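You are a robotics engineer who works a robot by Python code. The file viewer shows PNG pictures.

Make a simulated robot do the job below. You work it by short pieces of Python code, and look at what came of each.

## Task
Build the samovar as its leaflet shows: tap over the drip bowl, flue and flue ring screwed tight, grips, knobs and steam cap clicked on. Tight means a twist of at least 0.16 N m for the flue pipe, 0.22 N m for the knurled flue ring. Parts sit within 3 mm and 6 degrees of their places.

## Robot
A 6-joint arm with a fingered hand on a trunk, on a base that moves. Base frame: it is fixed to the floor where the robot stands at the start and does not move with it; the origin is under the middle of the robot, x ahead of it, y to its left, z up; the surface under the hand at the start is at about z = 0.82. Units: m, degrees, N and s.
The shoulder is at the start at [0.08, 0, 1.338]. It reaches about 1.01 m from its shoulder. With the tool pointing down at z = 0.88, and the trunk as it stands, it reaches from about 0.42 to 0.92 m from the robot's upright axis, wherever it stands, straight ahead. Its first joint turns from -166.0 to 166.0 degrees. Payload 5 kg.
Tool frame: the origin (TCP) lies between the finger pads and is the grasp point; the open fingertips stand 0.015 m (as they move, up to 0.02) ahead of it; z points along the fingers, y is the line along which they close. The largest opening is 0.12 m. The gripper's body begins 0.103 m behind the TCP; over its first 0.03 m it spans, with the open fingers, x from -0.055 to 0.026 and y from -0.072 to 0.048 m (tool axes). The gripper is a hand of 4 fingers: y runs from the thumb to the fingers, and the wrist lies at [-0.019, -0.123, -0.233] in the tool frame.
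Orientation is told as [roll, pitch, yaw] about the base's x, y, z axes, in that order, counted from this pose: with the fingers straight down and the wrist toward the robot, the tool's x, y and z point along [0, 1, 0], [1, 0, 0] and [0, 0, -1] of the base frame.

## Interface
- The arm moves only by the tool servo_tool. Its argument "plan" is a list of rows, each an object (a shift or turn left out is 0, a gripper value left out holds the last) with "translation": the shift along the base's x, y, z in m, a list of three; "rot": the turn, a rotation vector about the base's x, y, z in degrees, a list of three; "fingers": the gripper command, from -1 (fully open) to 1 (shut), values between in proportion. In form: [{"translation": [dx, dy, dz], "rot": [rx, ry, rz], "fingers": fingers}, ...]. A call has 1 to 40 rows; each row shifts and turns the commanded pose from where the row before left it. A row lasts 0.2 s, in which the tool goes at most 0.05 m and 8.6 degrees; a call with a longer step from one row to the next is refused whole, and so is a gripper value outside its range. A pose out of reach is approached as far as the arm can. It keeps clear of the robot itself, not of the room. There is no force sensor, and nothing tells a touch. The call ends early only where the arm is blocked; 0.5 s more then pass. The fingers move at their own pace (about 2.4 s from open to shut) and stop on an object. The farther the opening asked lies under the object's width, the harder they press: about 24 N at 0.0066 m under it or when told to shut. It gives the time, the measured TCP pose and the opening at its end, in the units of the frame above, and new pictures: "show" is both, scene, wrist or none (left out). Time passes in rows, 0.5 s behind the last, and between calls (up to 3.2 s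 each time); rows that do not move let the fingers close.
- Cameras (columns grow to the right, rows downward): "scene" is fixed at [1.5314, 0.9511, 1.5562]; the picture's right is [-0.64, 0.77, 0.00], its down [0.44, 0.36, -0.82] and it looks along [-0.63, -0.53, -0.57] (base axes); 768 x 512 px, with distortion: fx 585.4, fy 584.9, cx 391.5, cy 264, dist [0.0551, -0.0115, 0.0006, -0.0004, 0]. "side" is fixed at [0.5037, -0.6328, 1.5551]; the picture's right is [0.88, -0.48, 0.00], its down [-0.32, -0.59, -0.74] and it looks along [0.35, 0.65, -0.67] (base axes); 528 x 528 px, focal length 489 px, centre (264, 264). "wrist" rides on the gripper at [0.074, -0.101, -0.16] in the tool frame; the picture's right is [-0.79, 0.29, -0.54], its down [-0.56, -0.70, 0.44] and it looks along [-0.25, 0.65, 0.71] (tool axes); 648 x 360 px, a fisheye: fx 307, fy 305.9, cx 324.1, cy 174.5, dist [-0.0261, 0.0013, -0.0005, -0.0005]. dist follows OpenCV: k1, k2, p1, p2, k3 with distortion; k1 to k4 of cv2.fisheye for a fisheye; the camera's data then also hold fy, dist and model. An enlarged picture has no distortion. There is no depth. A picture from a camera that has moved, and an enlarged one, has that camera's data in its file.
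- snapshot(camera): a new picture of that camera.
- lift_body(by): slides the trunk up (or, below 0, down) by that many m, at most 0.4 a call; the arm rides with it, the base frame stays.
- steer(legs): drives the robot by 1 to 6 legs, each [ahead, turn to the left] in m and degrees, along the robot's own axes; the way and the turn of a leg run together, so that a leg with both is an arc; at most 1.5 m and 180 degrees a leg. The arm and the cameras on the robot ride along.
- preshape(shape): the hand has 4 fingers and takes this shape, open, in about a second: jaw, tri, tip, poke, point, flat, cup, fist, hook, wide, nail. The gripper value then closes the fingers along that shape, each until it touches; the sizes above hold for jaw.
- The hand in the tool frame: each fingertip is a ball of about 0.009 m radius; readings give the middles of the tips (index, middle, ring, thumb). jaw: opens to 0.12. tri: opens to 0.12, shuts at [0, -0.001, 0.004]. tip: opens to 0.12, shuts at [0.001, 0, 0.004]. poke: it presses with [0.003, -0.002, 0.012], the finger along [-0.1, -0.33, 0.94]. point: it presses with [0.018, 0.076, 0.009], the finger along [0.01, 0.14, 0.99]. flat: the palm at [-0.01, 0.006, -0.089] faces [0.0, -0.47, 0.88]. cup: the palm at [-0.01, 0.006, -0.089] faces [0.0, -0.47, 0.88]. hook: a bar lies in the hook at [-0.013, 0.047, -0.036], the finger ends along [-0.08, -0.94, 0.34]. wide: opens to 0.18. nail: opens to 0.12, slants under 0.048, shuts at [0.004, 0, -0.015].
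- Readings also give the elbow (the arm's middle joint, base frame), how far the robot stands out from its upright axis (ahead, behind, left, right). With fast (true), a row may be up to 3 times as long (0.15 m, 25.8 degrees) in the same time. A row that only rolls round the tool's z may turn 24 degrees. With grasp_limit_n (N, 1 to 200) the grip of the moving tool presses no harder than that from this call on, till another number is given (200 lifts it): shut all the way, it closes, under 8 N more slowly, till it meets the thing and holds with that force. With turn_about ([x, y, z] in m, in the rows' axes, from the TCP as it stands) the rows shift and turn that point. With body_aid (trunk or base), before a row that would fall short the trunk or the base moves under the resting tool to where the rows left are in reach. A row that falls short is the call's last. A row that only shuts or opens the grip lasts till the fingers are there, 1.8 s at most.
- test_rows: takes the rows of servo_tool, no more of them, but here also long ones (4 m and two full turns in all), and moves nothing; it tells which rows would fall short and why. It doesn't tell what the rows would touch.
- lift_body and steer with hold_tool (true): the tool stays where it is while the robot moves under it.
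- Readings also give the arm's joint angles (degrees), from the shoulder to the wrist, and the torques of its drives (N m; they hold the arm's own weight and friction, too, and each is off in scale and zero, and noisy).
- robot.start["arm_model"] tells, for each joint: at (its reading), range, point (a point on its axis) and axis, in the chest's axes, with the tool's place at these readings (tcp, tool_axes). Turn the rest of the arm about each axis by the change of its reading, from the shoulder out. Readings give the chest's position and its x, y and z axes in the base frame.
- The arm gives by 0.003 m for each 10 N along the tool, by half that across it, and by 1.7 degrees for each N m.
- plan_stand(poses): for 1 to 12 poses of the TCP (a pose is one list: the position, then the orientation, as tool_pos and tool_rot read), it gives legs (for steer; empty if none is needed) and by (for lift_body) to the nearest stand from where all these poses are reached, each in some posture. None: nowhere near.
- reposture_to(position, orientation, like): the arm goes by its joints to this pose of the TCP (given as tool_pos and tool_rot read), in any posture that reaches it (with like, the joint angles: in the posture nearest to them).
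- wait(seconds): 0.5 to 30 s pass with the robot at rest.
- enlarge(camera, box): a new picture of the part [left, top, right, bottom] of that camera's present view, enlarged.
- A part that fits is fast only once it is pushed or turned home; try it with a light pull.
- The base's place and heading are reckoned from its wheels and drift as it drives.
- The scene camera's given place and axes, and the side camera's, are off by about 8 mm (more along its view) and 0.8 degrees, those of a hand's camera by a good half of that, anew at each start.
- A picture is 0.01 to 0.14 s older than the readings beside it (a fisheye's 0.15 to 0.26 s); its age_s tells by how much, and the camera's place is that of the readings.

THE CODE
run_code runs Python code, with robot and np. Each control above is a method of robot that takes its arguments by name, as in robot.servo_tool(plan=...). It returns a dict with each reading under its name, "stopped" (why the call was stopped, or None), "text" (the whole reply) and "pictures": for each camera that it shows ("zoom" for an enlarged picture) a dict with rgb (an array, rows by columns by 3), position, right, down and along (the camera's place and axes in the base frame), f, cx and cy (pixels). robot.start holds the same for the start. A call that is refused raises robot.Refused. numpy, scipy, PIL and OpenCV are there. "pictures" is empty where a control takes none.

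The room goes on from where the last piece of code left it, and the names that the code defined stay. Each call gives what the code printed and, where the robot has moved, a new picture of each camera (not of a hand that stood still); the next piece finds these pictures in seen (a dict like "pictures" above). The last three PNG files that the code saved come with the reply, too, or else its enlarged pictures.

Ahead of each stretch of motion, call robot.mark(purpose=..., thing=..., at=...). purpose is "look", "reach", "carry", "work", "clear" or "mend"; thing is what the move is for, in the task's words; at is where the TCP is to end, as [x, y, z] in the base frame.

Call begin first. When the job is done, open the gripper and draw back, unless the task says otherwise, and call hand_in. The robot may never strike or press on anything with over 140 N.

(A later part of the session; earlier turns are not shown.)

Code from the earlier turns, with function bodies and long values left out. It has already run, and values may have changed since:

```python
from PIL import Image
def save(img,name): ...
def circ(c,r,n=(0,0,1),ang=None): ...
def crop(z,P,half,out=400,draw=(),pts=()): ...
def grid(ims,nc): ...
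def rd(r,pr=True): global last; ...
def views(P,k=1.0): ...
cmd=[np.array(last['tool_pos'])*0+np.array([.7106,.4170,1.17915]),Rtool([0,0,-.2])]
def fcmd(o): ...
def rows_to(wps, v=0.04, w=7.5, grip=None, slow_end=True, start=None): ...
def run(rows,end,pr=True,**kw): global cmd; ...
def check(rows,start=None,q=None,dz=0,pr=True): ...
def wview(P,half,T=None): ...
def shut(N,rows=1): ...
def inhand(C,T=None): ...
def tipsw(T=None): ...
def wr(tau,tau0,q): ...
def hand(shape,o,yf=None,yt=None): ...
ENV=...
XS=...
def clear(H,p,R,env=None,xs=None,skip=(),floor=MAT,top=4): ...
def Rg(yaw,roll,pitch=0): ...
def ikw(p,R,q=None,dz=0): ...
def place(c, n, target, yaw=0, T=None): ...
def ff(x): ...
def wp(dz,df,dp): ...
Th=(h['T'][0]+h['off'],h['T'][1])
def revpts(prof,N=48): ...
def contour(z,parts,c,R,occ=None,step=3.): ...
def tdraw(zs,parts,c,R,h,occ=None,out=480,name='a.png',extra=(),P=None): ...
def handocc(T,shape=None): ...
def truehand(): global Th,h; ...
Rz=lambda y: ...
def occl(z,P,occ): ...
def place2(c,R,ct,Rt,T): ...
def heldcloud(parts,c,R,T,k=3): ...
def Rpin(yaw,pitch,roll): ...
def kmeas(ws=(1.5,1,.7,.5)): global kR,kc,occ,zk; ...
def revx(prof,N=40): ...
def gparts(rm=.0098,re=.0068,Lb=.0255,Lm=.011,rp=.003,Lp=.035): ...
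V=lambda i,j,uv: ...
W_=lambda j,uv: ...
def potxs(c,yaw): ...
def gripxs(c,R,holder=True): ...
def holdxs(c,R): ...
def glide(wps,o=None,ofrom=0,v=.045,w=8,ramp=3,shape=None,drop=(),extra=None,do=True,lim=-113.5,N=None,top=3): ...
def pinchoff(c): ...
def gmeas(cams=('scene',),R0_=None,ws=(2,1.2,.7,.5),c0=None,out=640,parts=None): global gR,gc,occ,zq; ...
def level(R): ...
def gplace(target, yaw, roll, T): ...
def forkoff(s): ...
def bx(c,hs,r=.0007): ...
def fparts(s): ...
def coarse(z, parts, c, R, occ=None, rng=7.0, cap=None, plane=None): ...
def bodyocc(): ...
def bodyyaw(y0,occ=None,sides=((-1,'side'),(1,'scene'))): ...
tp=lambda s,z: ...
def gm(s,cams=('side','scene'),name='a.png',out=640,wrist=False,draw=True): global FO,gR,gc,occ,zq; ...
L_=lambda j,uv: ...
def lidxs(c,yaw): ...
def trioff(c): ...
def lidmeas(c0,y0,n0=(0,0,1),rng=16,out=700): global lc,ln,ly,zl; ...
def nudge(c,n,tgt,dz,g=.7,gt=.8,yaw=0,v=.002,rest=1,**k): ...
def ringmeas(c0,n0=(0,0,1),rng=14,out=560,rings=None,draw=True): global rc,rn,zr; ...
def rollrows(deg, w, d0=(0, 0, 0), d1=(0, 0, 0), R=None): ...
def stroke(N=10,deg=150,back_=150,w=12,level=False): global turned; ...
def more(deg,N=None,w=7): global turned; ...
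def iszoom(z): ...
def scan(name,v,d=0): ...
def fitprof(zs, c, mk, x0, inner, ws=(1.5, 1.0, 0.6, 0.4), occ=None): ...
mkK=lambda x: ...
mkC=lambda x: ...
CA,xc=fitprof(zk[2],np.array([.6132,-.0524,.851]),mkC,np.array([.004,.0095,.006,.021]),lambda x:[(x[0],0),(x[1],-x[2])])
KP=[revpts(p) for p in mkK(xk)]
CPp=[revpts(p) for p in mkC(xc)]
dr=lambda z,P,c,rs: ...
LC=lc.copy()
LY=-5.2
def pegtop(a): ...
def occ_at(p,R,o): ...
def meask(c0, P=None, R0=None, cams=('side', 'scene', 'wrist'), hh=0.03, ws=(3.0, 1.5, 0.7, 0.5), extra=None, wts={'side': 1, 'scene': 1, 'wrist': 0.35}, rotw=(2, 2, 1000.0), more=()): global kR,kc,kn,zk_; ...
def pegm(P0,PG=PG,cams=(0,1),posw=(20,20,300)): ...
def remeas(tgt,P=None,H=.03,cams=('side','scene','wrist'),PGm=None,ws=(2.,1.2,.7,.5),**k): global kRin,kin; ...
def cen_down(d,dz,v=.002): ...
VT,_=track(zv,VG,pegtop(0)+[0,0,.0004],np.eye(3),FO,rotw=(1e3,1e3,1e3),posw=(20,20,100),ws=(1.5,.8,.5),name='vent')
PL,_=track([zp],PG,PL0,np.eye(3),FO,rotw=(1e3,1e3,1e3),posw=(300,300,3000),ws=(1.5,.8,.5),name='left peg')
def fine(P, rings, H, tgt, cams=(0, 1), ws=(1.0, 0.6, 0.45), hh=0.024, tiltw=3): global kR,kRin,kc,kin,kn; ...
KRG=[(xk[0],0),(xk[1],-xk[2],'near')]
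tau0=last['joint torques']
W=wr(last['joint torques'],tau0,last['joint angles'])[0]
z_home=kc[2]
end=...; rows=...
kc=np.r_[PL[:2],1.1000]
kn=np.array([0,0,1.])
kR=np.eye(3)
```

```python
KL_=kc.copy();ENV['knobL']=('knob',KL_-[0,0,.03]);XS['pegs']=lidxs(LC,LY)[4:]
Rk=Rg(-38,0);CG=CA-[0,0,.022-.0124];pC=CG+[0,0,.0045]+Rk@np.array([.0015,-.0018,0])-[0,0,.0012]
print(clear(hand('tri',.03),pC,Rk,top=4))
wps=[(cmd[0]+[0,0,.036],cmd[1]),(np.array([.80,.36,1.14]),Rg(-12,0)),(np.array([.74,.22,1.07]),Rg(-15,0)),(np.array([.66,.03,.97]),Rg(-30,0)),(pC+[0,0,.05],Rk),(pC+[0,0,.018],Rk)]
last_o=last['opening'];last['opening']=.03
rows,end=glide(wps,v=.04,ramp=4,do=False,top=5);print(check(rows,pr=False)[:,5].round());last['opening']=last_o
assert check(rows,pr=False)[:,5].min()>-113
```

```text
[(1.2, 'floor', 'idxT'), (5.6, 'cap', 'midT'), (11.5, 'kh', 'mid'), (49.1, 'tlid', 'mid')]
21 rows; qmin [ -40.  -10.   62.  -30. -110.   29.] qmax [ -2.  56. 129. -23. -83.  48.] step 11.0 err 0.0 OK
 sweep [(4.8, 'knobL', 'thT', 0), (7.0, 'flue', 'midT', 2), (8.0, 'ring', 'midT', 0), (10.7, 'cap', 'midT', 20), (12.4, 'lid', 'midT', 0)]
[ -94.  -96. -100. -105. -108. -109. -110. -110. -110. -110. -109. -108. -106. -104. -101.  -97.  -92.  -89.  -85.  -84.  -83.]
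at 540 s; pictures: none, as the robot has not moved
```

```python
robot.mark(purpose='clear',thing='knob',at=[float(x) for x in cmd[0]+[0,0,.036]])
run([{'fingers':fcmd(.030)}],cmd,pr=False,grasp_limit_n=7);print(last['opening'],last['fingertips']);assert last['opening']>.025
robot.mark(purpose='reach',thing='steam cap',at=[float(x) for x in pC])
glide(wps,v=.04,ramp=4)
d,tw=trioff(CG)
zs=views(CA,.7);zw=wview(CA-[0,0,.01],.04,Th)
save(grid([crop(z,CA-[0,0,.003],.04,520,draw=[contour(z,CPp,CA,np.eye(3),None,step=4)[0]+CA,tw[[0,1,3]]]) for z in zs+[zw]],3),'a.png')
```

```text
meas-cmd mm [1.3 0.1 2.3] deg [-0.09 -0.22 -0.4 ] 
0.028 [[0.0122, 0.0242, 0.005], [-0.0119, 0.0237, 0.0047], [-0.0336, -0.0096, -0.0662], [0.0001, -0.025, 0.0041]]
21 rows; qmin [ -40.  -10.   62.  -30. -110.   29.] qmax [ -2.  56. 129. -23. -83.  48.] step 11.0 err 0.0 OK
 sweep [(3.8, 'knobL', 'thT', 0), (7.0, 'flue', 'midT', 2), (7.8, 'ring', 'midT', 0)]
 meas-cmd mm [ 1.1 -0.3  1.3] deg [ 0.02 -0.14 -0.3 ] 
 open 0.0279 [[0.0122, 0.0242, 0.005], [-0.0119, 0.0237, 0.0047], [-0.033, -0.0082, -0.0646], [0.0001, -0.025, 0.0041]]
 tips mid-part mm [-1.3  2.2 18.6] tool axes [  0.9  -2.4 -18.6] heights [18.2 18.4 19. ] hand off [-1.6 -0.3  0.6] 4
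at 546 s; pictures: scene, wrist, side, a.png
```

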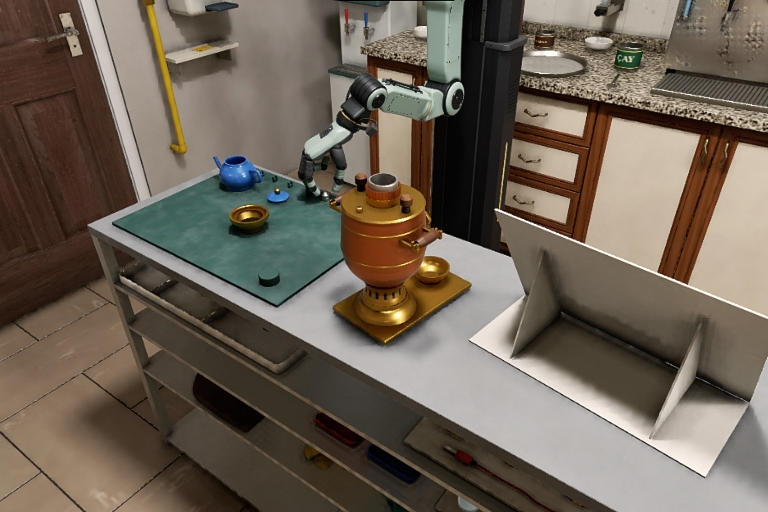

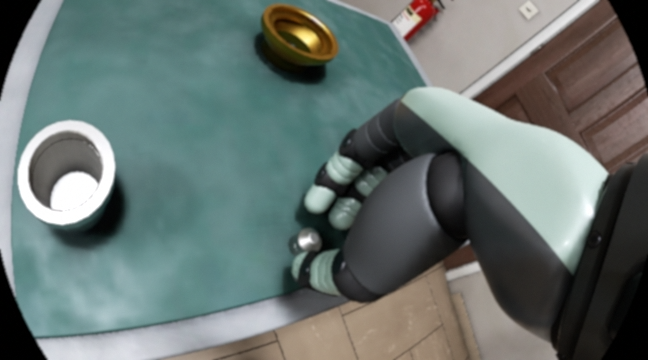

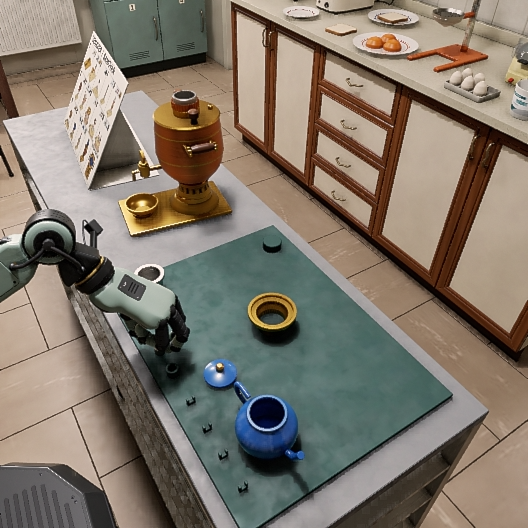

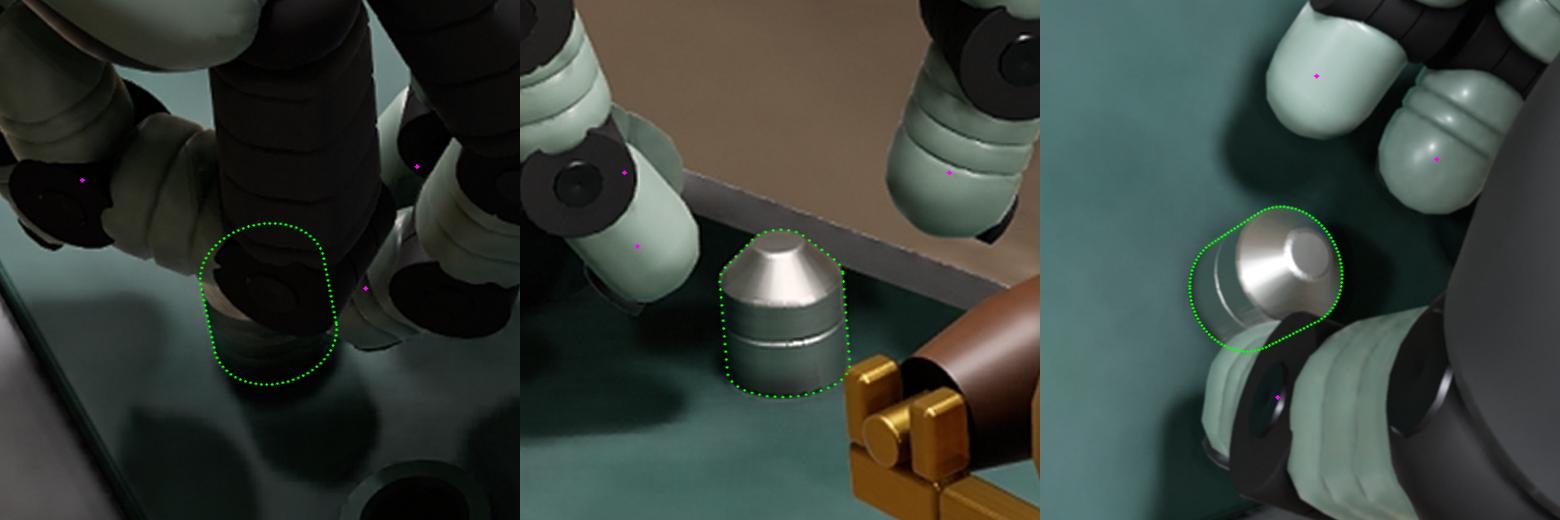

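```python
dd=cmd[1]@np.array([-.0011,.0003,0])+[0,0,-.0184]
rows,end=rows_to([(cmd[0]+dd*[1,1,.45],None),(cmd[0]+dd,None)],v=.008)
run(rows,end,pr=False)
d,tw=trioff(CG)
zs=views(CA,.7);zw=wview(CA-[0,0,.01],.04,Th)
save(grid([crop(z,CA-[0,0,.008],.035,620,draw=[contour(z,CPp,CA,np.eye(3),None,step=4)[0]+CA,tw[[0,1,3]]]) for z in [zs[1],zw]],2),'b.png')
assert -.001<d[2]<.0006 and np.hypot(*d[:2])<.0038
shut(7);assert .003<last['opening']<.016
robot.mark(purpose='carry',thing='steam cap',at=[float(x) for x in VT+[0,0,.008]])
rows,end=rows_to([(cmd[0]+[0,0,.02],None)],v=.008);run(rows+[{}],end,pr=False);print(last['opening'],last['fingertips'])
meask(CA+[0,0,.02],P=CPp,cams=('side','scene','wrist'),wts={'side':.5,'scene':1,'wrist':.7},ws=(2,1.2,.7,.5))
```

```text
meas-cmd mm [ 0.7 -2.2  1.1] deg [ 0.02 -0.14 -0.3 ] 
 tips mid-part mm [-1.3  0.  -0.1] tool axes [-0.8 -1.1  0.1] heights [-0.5 -0.3  0.3] hand off [-0.8  0.6  0.5] 4
t 548.7 pos [0.6136, -0.0534, 0.8458] rot [0.1, -0.2, -38.3] open 0.0076 stop None 
 q [-1.7, -10.8, 0.0, 120.7, -23.0, -80.4, 37.8] tau [-0.46, 8.74, 0.83, 8.49, -0.87, 0.88, 0.07] chest [0.1298, -0.0, 1.4079] 
 tips [[0.0111, 0.0144, 0.006], [-0.0123, 0.0139, 0.0053], [-0.0335, -0.0081, -0.0681], [-0.0011, -0.0149, 0.0046]]
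 meas-cmd mm [ 0.5 -2.1  1.5] deg [-0.04 -0.22 -0.3 ] 
 meas-cmd mm [ 1.5 -1.7  0.4] deg [ 0.1 -0.2 -0.3] 
0.0063 [[0.0111, 0.0144, 0.006], [-0.0107, 0.0147, 0.0046], [-0.0328, -0.0065, -0.0746], [-0.0011, -0.0149, 0.0046]]
  part [ 0.6151 -0.0537  0.8694] tilt [1.33 0.7 ] yaw -0.01 inl [(10, 10), (82, 89), (69, 71)]
  in hand [ 0.9  1.9 -4.7] axis in hand [1.6 0.7] open 0.0063
at 550 s; pictures: scene, wrist, side, b.png, a.png
```

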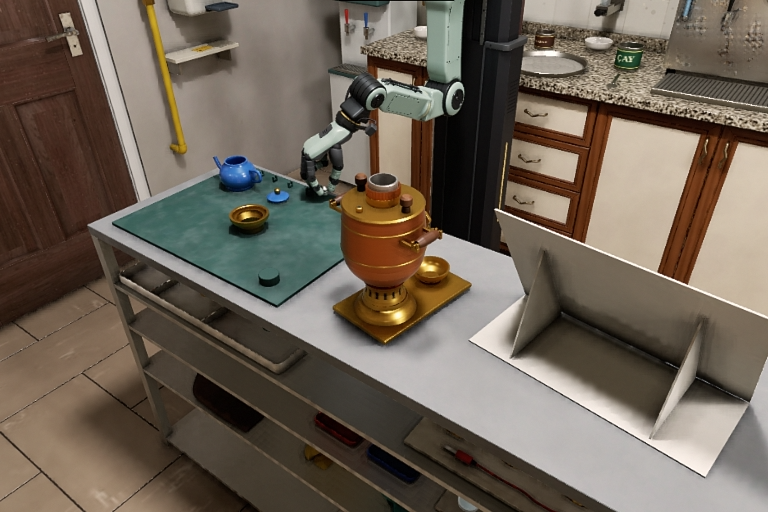

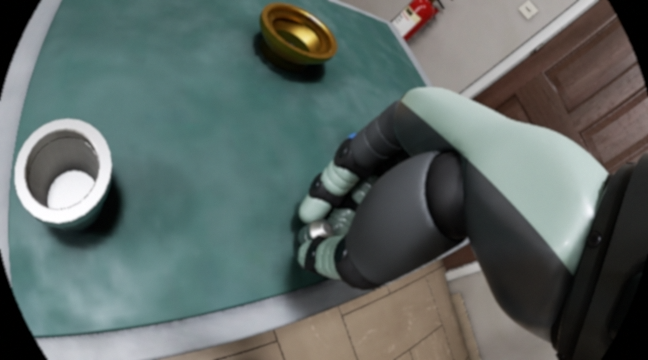

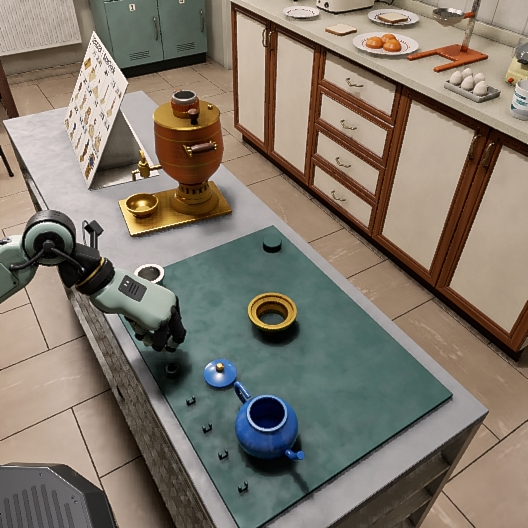

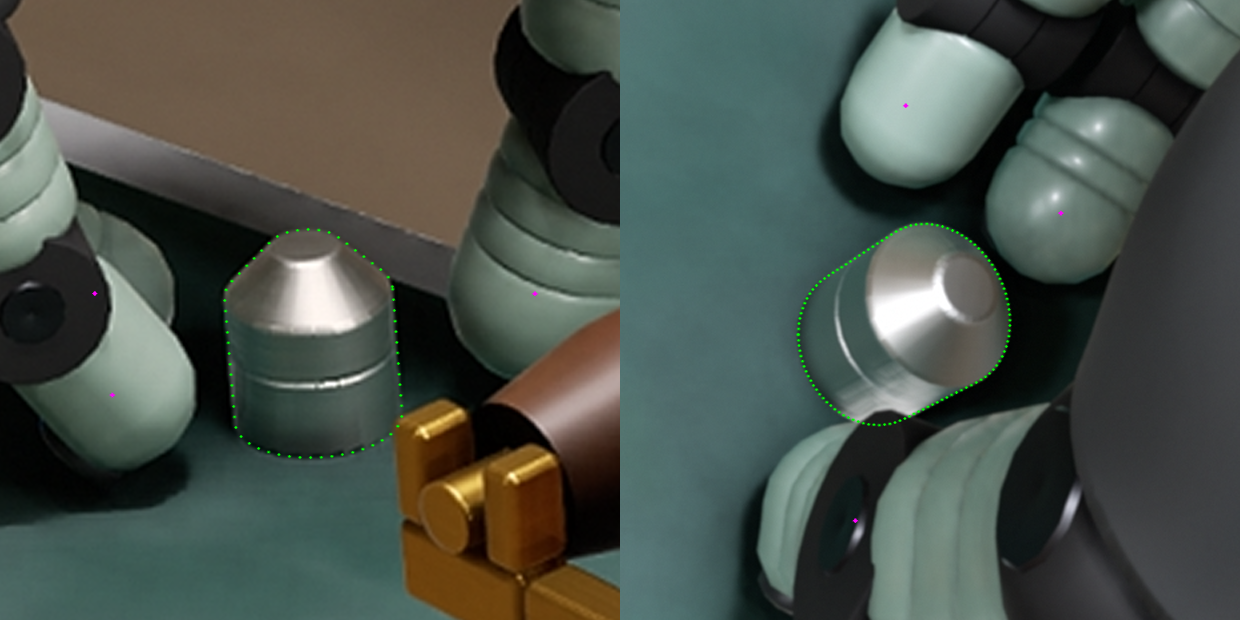

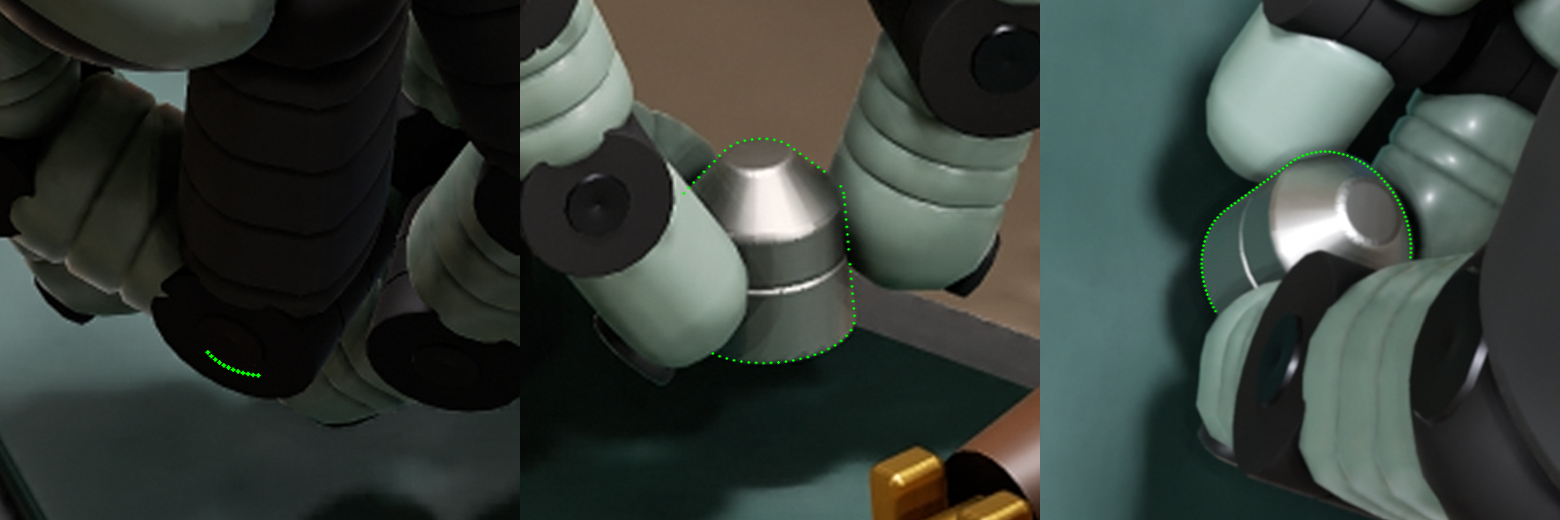

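```python
kin=inhand(kc,Th);kRin=Th[1].T@kR;ENV.pop('cap',None)
held=heldcloud(CPp,kc,kR,Th);Hc=hand('tri',.02,yf=.0145,yt=.015)
for yw in(-44,-47,-50,-53):
    p1,R1=place(kc,np.array([0,0,1.]),VT+[0,0,.022-.0093],yaw=yw+38,T=(Th[0],cmd[1]));print(yw,clear(Hc,p1,R1,xs={},top=3),clear(hand('tri',.02),p1,R1,xs={},top=2),ikw(p1-[0,0,.008],R1)[0].round())
p1,R1=place(kc,np.array([0,0,1.]),VT+[0,0,.022+.006],yaw=-48+38,T=(Th[0],cmd[1]))
wps=[(cmd[0]+[.005,.003,.05],cmd[1]),(np.array([.78,.10,1.01]),Rg(-32,0)),(np.array([.915,.26,1.115]),Rg(-38,0)),(p1+[.004,-.012,.022],R1),(p1,R1)]
rows,end=glide(wps,v=.035,ramp=4,extra=held,do=False,top=5);Q=check(rows,pr=False);print(Q[:,5].round(),Q[:,3].round())
```

```text
-44 [(-0.0, 'ring', 'th'), (1.8, 'flue', 'th'), (3.9, 'lid', 'midT')] [(-1.3, 'ring', 'th'), (0.7, 'flue', 'th')] [-36.  68.   0.  33. -36. -92.  75.]
-47 [(1.1, 'ring', 'th'), (3.2, 'flue', 'th'), (3.9, 'lid', 'midT')] [(0.1, 'ring', 'th'), (2.3, 'flue', 'th')] [-36.  70.   0.  27. -37. -91.  80.]
-50 [(2.2, 'ring', 'th'), (3.9, 'lid', 'midT'), (4.6, 'flue', 'th')] [(1.5, 'ring', 'th'), (3.9, 'lid', 'midT')] [-36.  77.   0.  12. -37. -87.  87.]
-53 [(3.5, 'ring', 'th'), (3.9, 'lid', 'midT'), (6.1, 'flue', 'th')] [(2.9, 'ring', 'th'), (3.9, 'lid', 'midT')] [-36.  70.   0.  28. -37. -95.  84.]
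22 rows; qmin [ -36.  -10.   27.  -37. -105.   34.] qmax [ -2.  72. 128. -23. -85.  79.] step 12.0 err 0.0 OK
 sweep [(6.1, 'ring', 'thT', 21), (7.5, 'flue', 'th', 21), (9.3, 'pegs', 'held', 21), (11.8, 'lid', 'thT', 21), (20.2, 'floor', 'held', 0)]
[ -85.  -88.  -93.  -96.  -98. -100. -102. -103. -103. -104. -104. -105. -105. -104. -103. -101. -100.  -99.  -97.  -95.  -94.  -94.] [124. 126. 128. 127. 124. 122. 118. 115. 111. 106. 102.  96.  90.  84.  76.  68.  58.  47.  36.  30.  28.  27.]
at 550 s; pictures: none, as the robot has not moved
```

```python
glide(wps,v=.035,ramp=4,extra=held)
CRG=[(xc[0],0),(xc[1],-xc[2],'near')]
remeas(VT,P=CPp,H=.022,ws=(3.,1.5,.7,.5),more=[circ(VT,.006,np.array([0,0,1.]))[::4]],hh=.04);im1=np.array(Image.open('a.png'));save(im1,'b.png')
fine(CPp,CRG,.022,VT);print(last['joint angles'],last['chest position'])
```

```text
22 rows; qmin [ -36.  -10.   27.  -37. -105.   34.] qmax [ -2.  72. 128. -23. -85.  79.] step 12.0 err 0.0 OK
 sweep [(6.1, 'ring', 'thT', 21), (7.5, 'flue', 'th', 21), (9.3, 'pegs', 'held', 21)]
 meas-cmd mm [-1.3 -1.1  1. ] deg [ 0.13 -0.15 -0.2 ] 
 open 0.0062 [[0.0125, 0.0138, 0.005], [-0.012, 0.0134, 0.0046], [-0.0331, -0.0052, -0.0775], [0.0001, -0.0147, 0.0041]]
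  part [0.9095 0.3491 1.1078] tilt [0.36 0.29] yaw 0.0 inl [(75, 81), (81, 84), (71, 71)]
  in hand [ 1.1  2.1 -4.7] axis in hand [0.7 0. ] open 0.0062
  base - peg top [-2.17 -1.3   6.75] tau [-0.39, 44.57, 0.74, 7.99, -1.42, 0.41, 0.16]
  fine [0.9096 0.3494 1.1078] tilt [1.3 2.3] base - peg top [-2.46 -1.81  6.76] [217, 304] 472
[-35.6, 71.0, 0.0, 29.7, -37.0, -94.6, 78.6] [0.13, 0.0003, 1.4079]
at 555 s; pictures: scene, wrist, side, b.png, a.png
```

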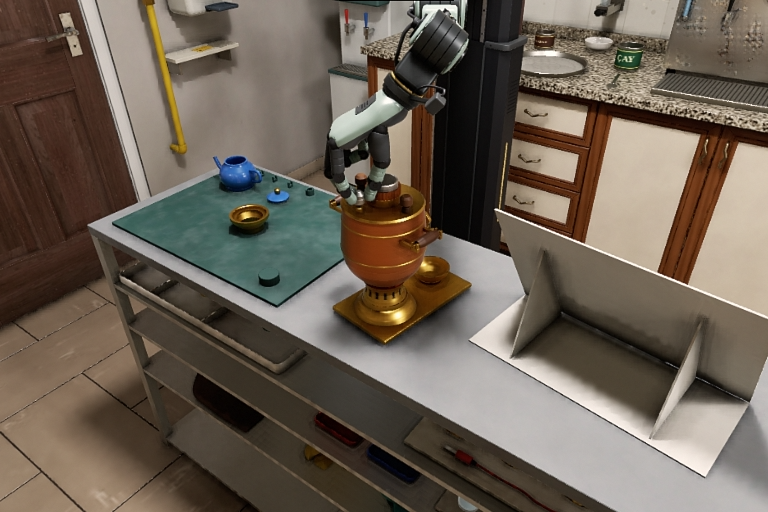

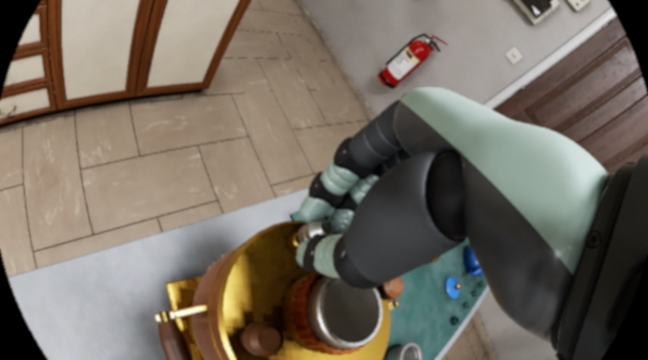

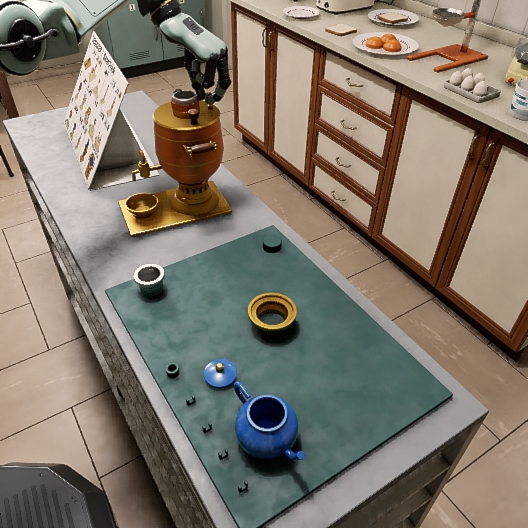

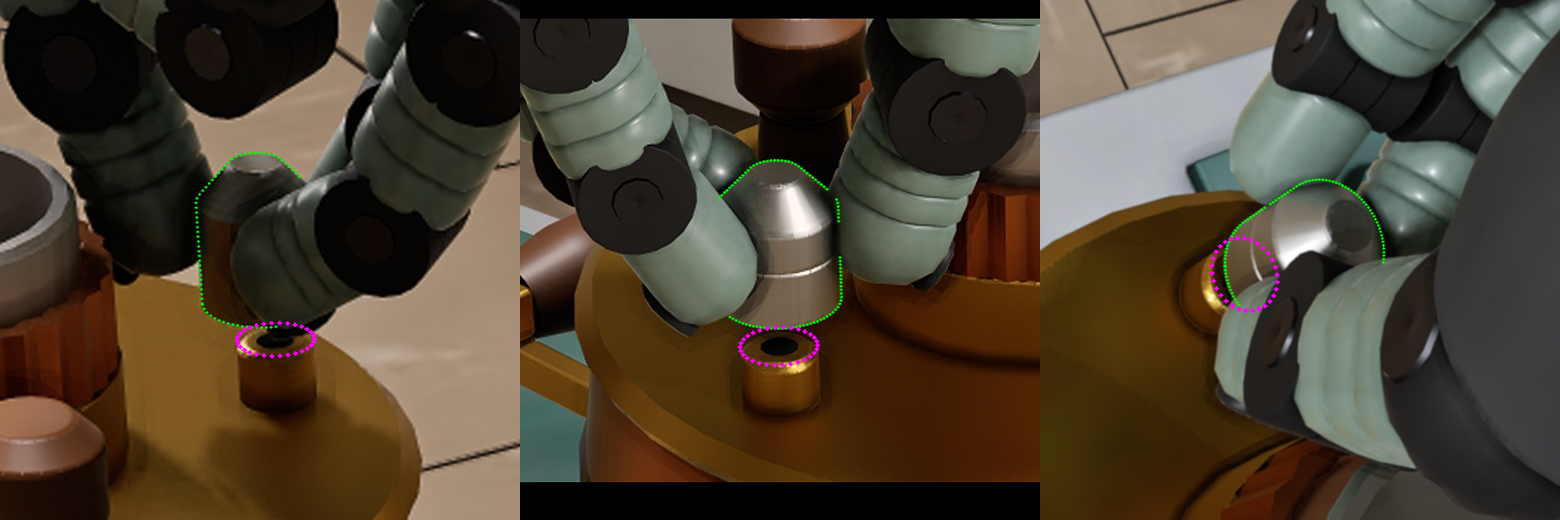

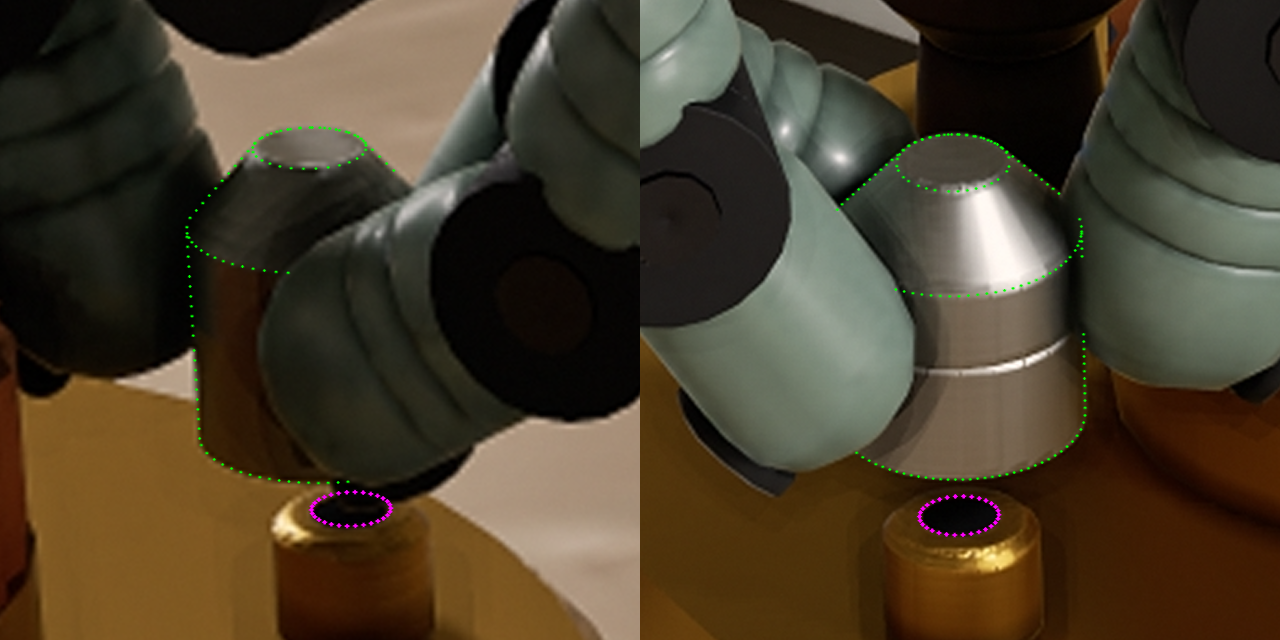

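```python
print(robot.test_rows(plan=[{'translation':[.0025,.0017,-.005]},{'translation':[0,0,-.02]}])['text'][:300])
nudge(kc-kn*.022*np.array([.5,.5,1]),kn,VT,-.0048,g=.85,gt=0,v=.004);remeas(VT,P=CPp,H=.022,cams=('side','scene'),ws=(1.5,.8,.5));fine(CPp,CRG,.022,VT);print(last['joint angles'])
```

```text
every row is in reach
fingertips at the last pose, as now bent (base frame): [[0.931, 0.349, 1.074], [0.913, 0.333, 1.075], [0.885, 0.333, 1.156], [0.903, 0.362, 1.075]]
 meas-cmd mm [-0.2 -2.5 -0. ] deg [ 0.13 -0.15 -0.2 ] 
  part [0.912  0.3499 1.103 ] tilt [0.94 0.56] yaw -0.02 inl [(72, 81), (77, 83)]
  in hand [ 0.9  2.3 -4.7] axis in hand [1.3 0.2] open 0.0059
  base - peg top [ 0.08 -0.61  1.95] tau [-0.26, 43.93, 0.63, 8.93, -1.51, 0.29, 0.07]
  fine [0.912  0.3502 1.1031] tilt [1.3 2.2] base - peg top [-0.04 -0.94  1.98] [206, 301] 465
[-35.6, 72.2, 0.0, 26.4, -36.9, -92.9, 79.9]
at 555 s; pictures: scene, wrist, side, a.png
```

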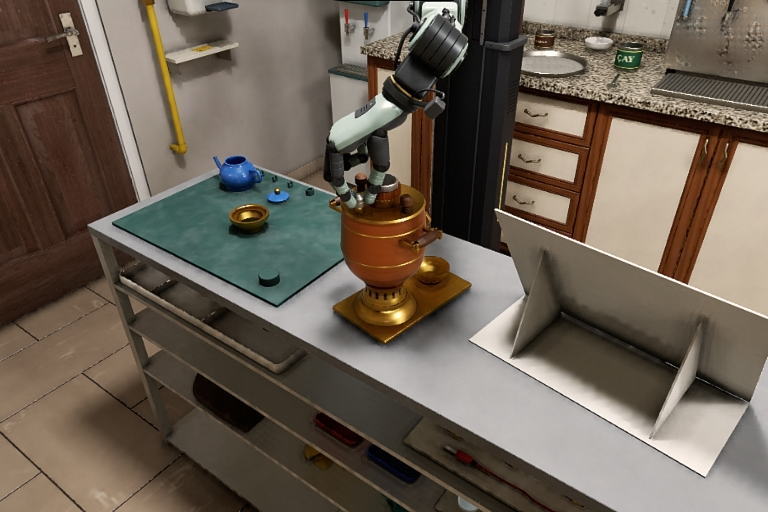

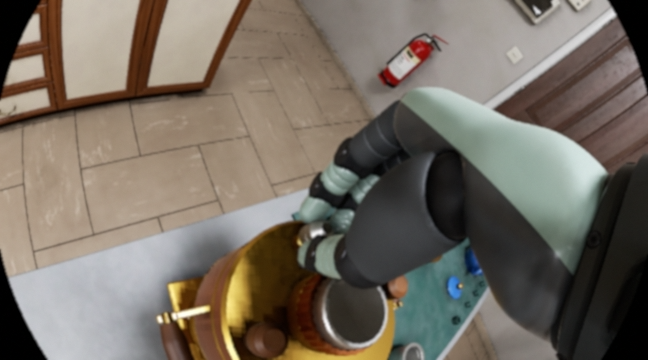

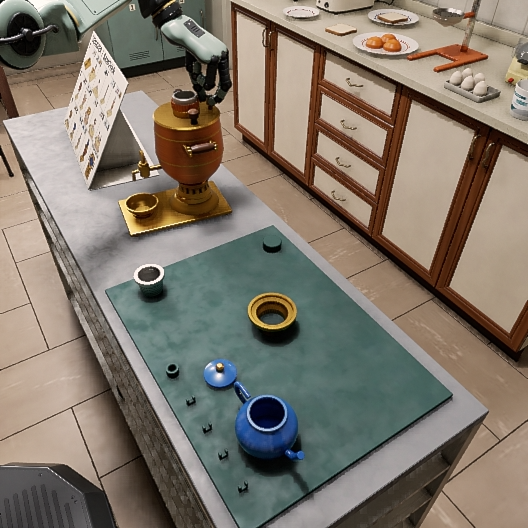

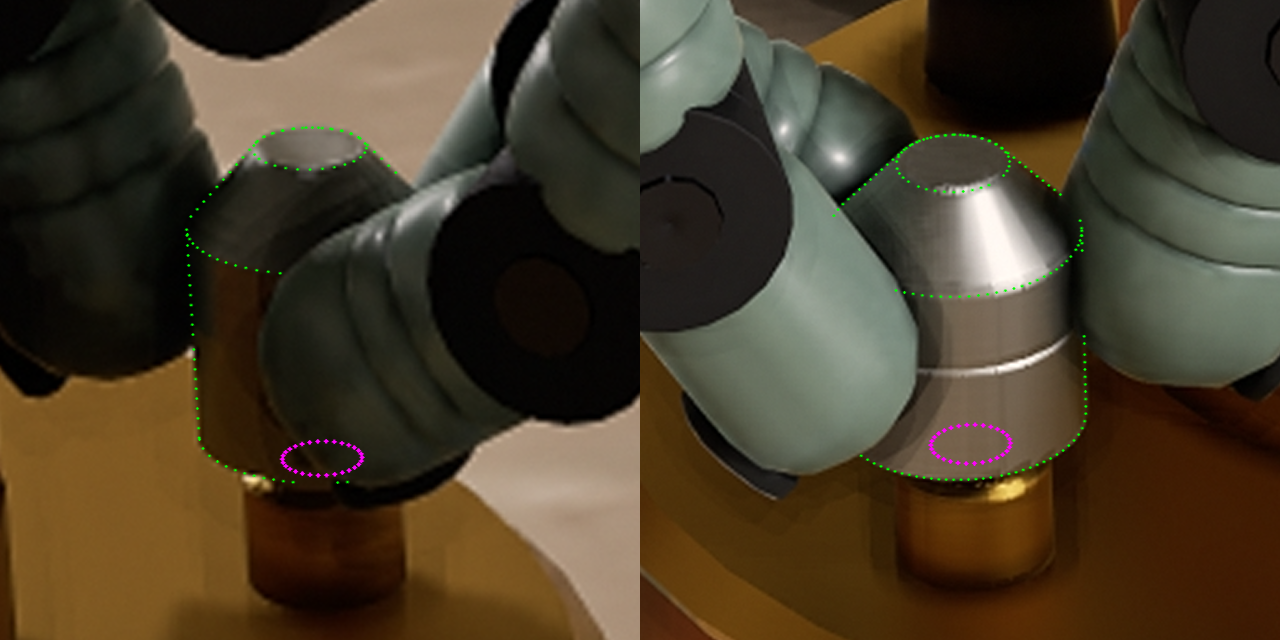

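```python
tau0=last['joint torques']
rows,end=rows_to([(cmd[0]+[-.0001,.0005,-.001],None),(cmd[0]+[-.0001,.0005,-.006],None)],v=.002);run(rows+[{}],end,pr=False)
remeas(VT,P=CPp,H=.022,cams=('side','scene'),ws=(1.5,.8,.5));fine(CPp,CRG,.022,VT);print(np.round(wr(last['joint torques'],tau0,last['joint angles'])[0],1),last['joint angles'])
```

```text
meas-cmd mm [-0.1 -2.4  2.7] deg [ 0.13 -0.15 -0.2 ] 
  part [0.9124 0.3495 1.0988] tilt [ 1.21 -0.19] yaw -0.02 inl [(75, 81), (79, 81)]
  in hand [ 0.9  2.3 -4.8] axis in hand [1.  0.9] open 0.006
  base - peg top [ 0.37 -0.7  -2.26] tau [-0.5, 41.86, 0.79, 8.5, -1.35, 0.32, 0.13]
  fine [0.9124 0.3497 1.0988] tilt [1.7 0.9] base - peg top [ 0.24 -0.94 -2.24] [217, 305] 471
[ 0.2  0.4 -2.4 -0.1 -0.1 -0.1] [-35.6, 72.3, 0.0, 25.3, -36.8, -92.1, 80.4]
at 557 s; pictures: scene, wrist, side, a.png
```

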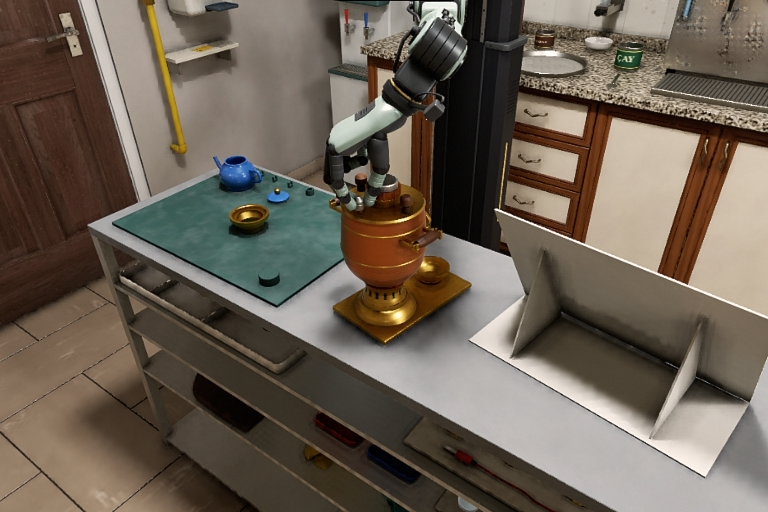

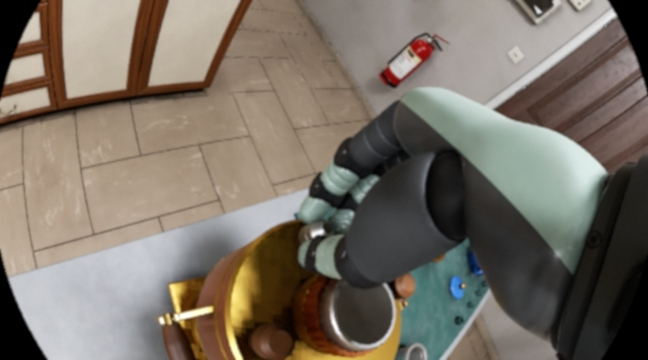

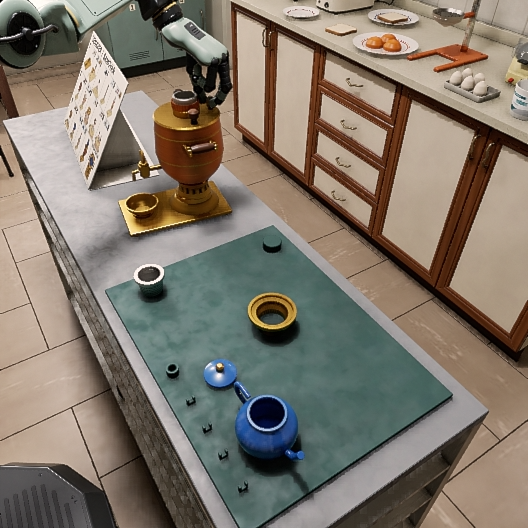

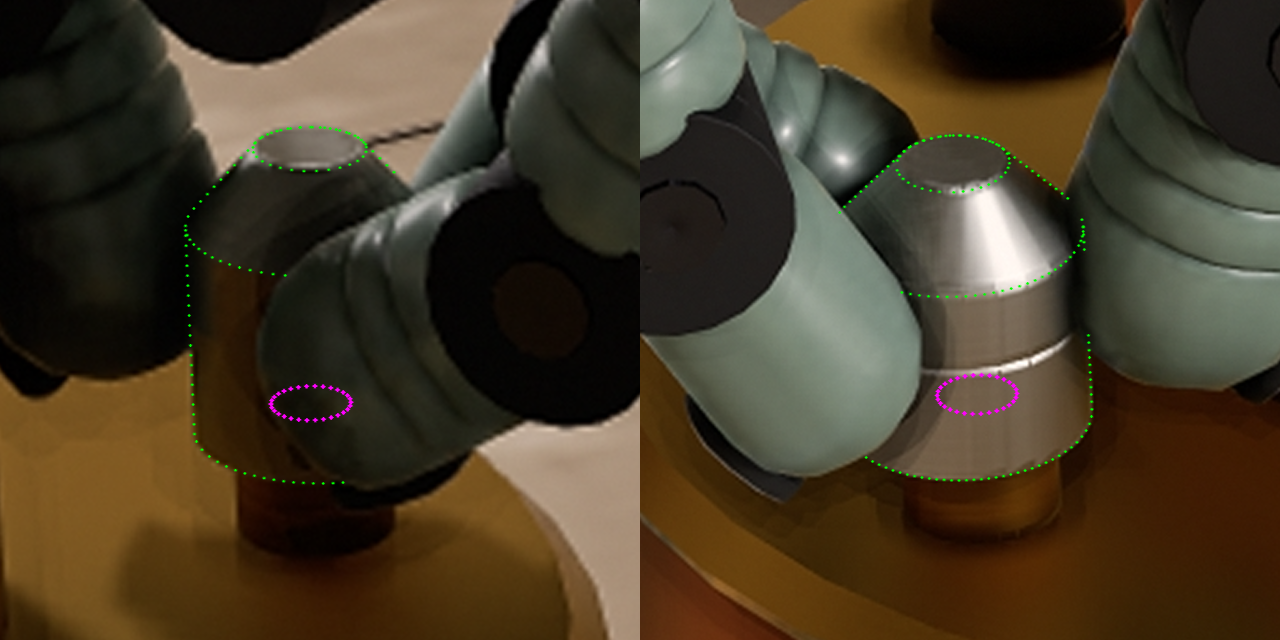

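```python
rows,end=rows_to([(cmd[0]+[-.0005,.0012,0],None),(cmd[0]+[-.0005,.0012,-.003],None)],v=.0015);run(rows+[{}],end,pr=False)
remeas(VT,P=CPp,H=.022,cams=('side','scene'),ws=(1.5,.8,.5));fine(CPp,CRG,.022,VT);print(np.round(wr(last['joint torques'],tau0,last['joint angles'])[0],1),last['joint angles'])
print(clear(hand('tri',.02,yf=.0138,yt=.0147),Th[0],Th[1],xs={},top=3))
```

```text
meas-cmd mm [ 0.9 -1.5  1.7] deg [ 0.13 -0.15 -0.2 ] 
  part [0.9123 0.3506 1.0947] tilt [1.56 1.3 ] yaw -0.01 inl [(78, 82), (77, 81)]
  in hand [ 1.   2.1 -4.7] axis in hand [2.2 0.1] open 0.006
  base - peg top [ 0.18 -0.14 -6.42] tau [0.18, 44.67, 0.97, 8.52, -1.71, 0.48, 0.23]
  fine [0.9124 0.3508 1.0947] tilt [1.9 2.1] base - peg top [ 0.08 -0.31 -6.4 ] [214, 302] 475
[ 1.4  0.3 -0.2 -0.1  0.  -0.2] [-35.6, 72.4, 0.0, 24.5, -36.8, -91.5, 80.9]
[(3.3, 'ring', 'th'), (4.8, 'flue', 'th'), (6.4, 'lid', 'thT')]
at 558 s; pictures: scene, wrist, side, a.png
```

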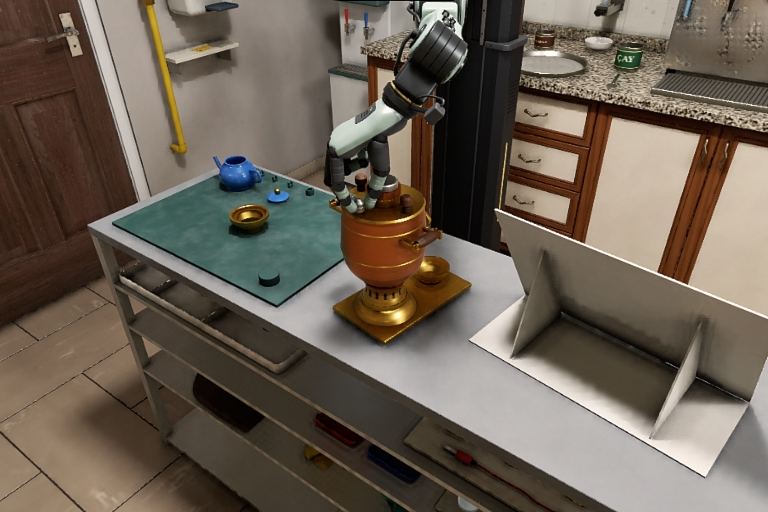

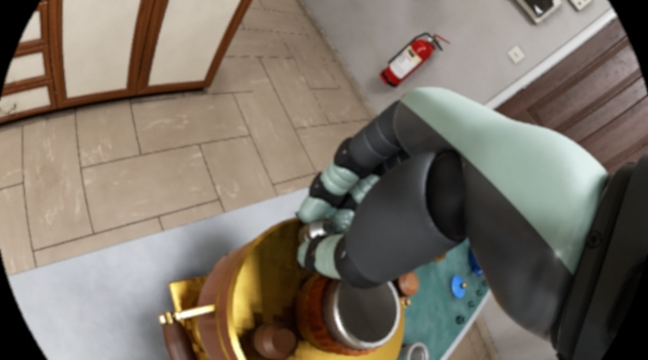

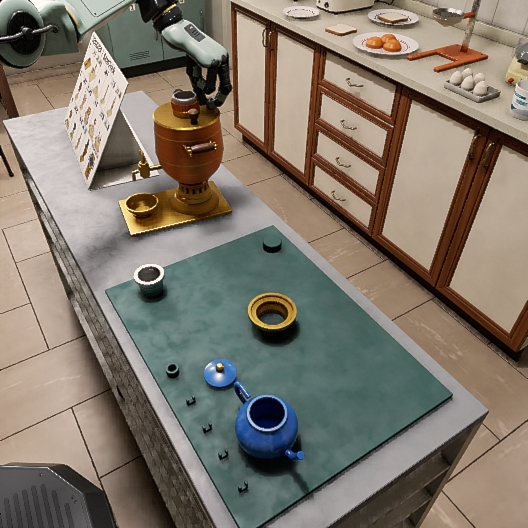

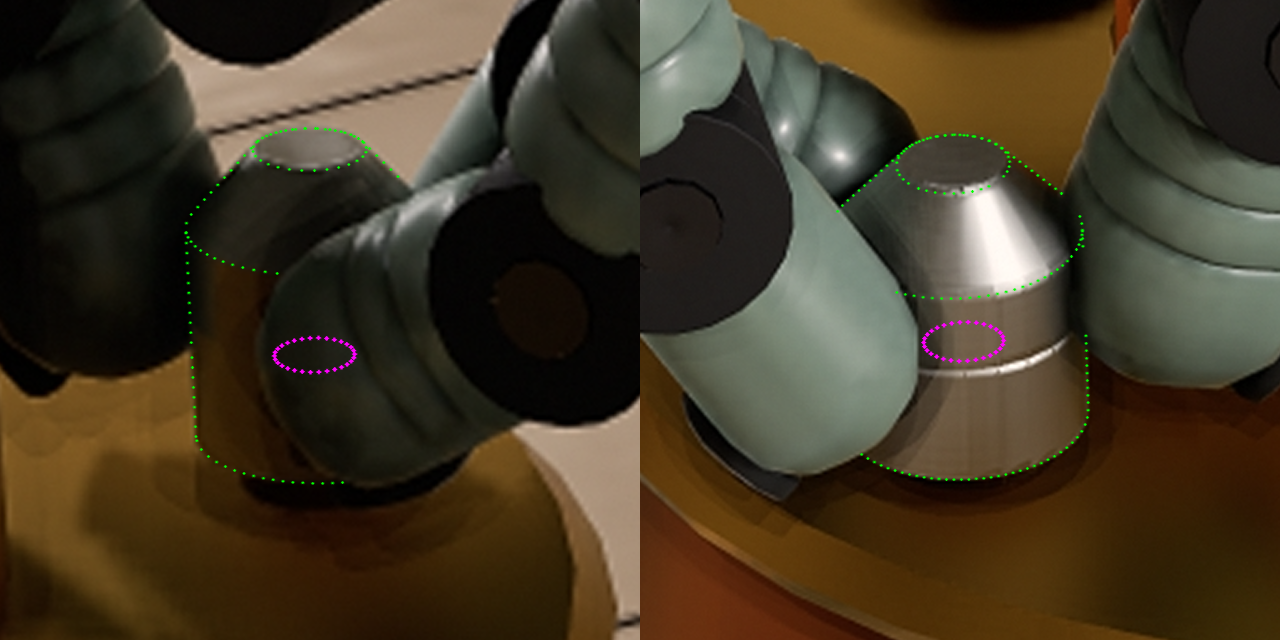

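```python
robot.mark(purpose='work',thing='steam cap',at=[float(x) for x in cmd[0]-[0,0,.003]])
rows,end=rows_to([(cmd[0]+[-.0005,0,-.0098],None)],v=.003);run(rows+[{}],end,pr=False,grasp_limit_n=14)
kin=kin+[0,0,-.0006]
remeas(VT,P=CPp,H=.022,cams=('side','scene'),ws=(1.8,1.,.5),rotw=(6,6,1e3));fine(CPp,CRG,.022,VT);W=wr(last['joint torques'],tau0,last['joint angles'])[0];print(np.round(W,1),last['fingertips'])
print(clear(hand('tri',.02,yf=.0138,yt=.0147),Th[0],Th[1],xs={},top=3),tipsw(Th)[:,2]-1.0698)
```

```text
meas-cmd mm [ 0.4 -1.3  7.2] deg [ 0.04 -0.5  -0.3 ] 
  part [0.9117 0.3501 1.0916] tilt [ 0.71 -0.68] yaw -0.02 inl [(72, 77), (61, 71)]
  in hand [ 0.5  2.6 -6. ] axis in hand [0.5 1.3] open 0.0072
  base - peg top [-0.1   0.1  -9.46] tau [-0.02, 36.76, 0.85, 5.7, -0.32, 0.74, 0.16]
  fine [0.9117 0.3504 1.0916] tilt [0.8 0.6] base - peg top [-0.18 -0.13 -9.47] [206, 286] 419
[  3.1   1.3 -10.6   0.    0.   -0.1] [[0.0113, 0.0129, 0.0051], [-0.012, 0.0134, 0.0046], [-0.0331, -0.0052, -0.0775], [-0.0003, -0.0126, 0.0032]]
[(0.9, 'ring', 'th'), (2.4, 'lid', 'midT'), (4.0, 'flue', 'th')] [0.0108 0.0112 0.093  0.0125]
at 559 s; pictures: scene, wrist, side, a.png
```

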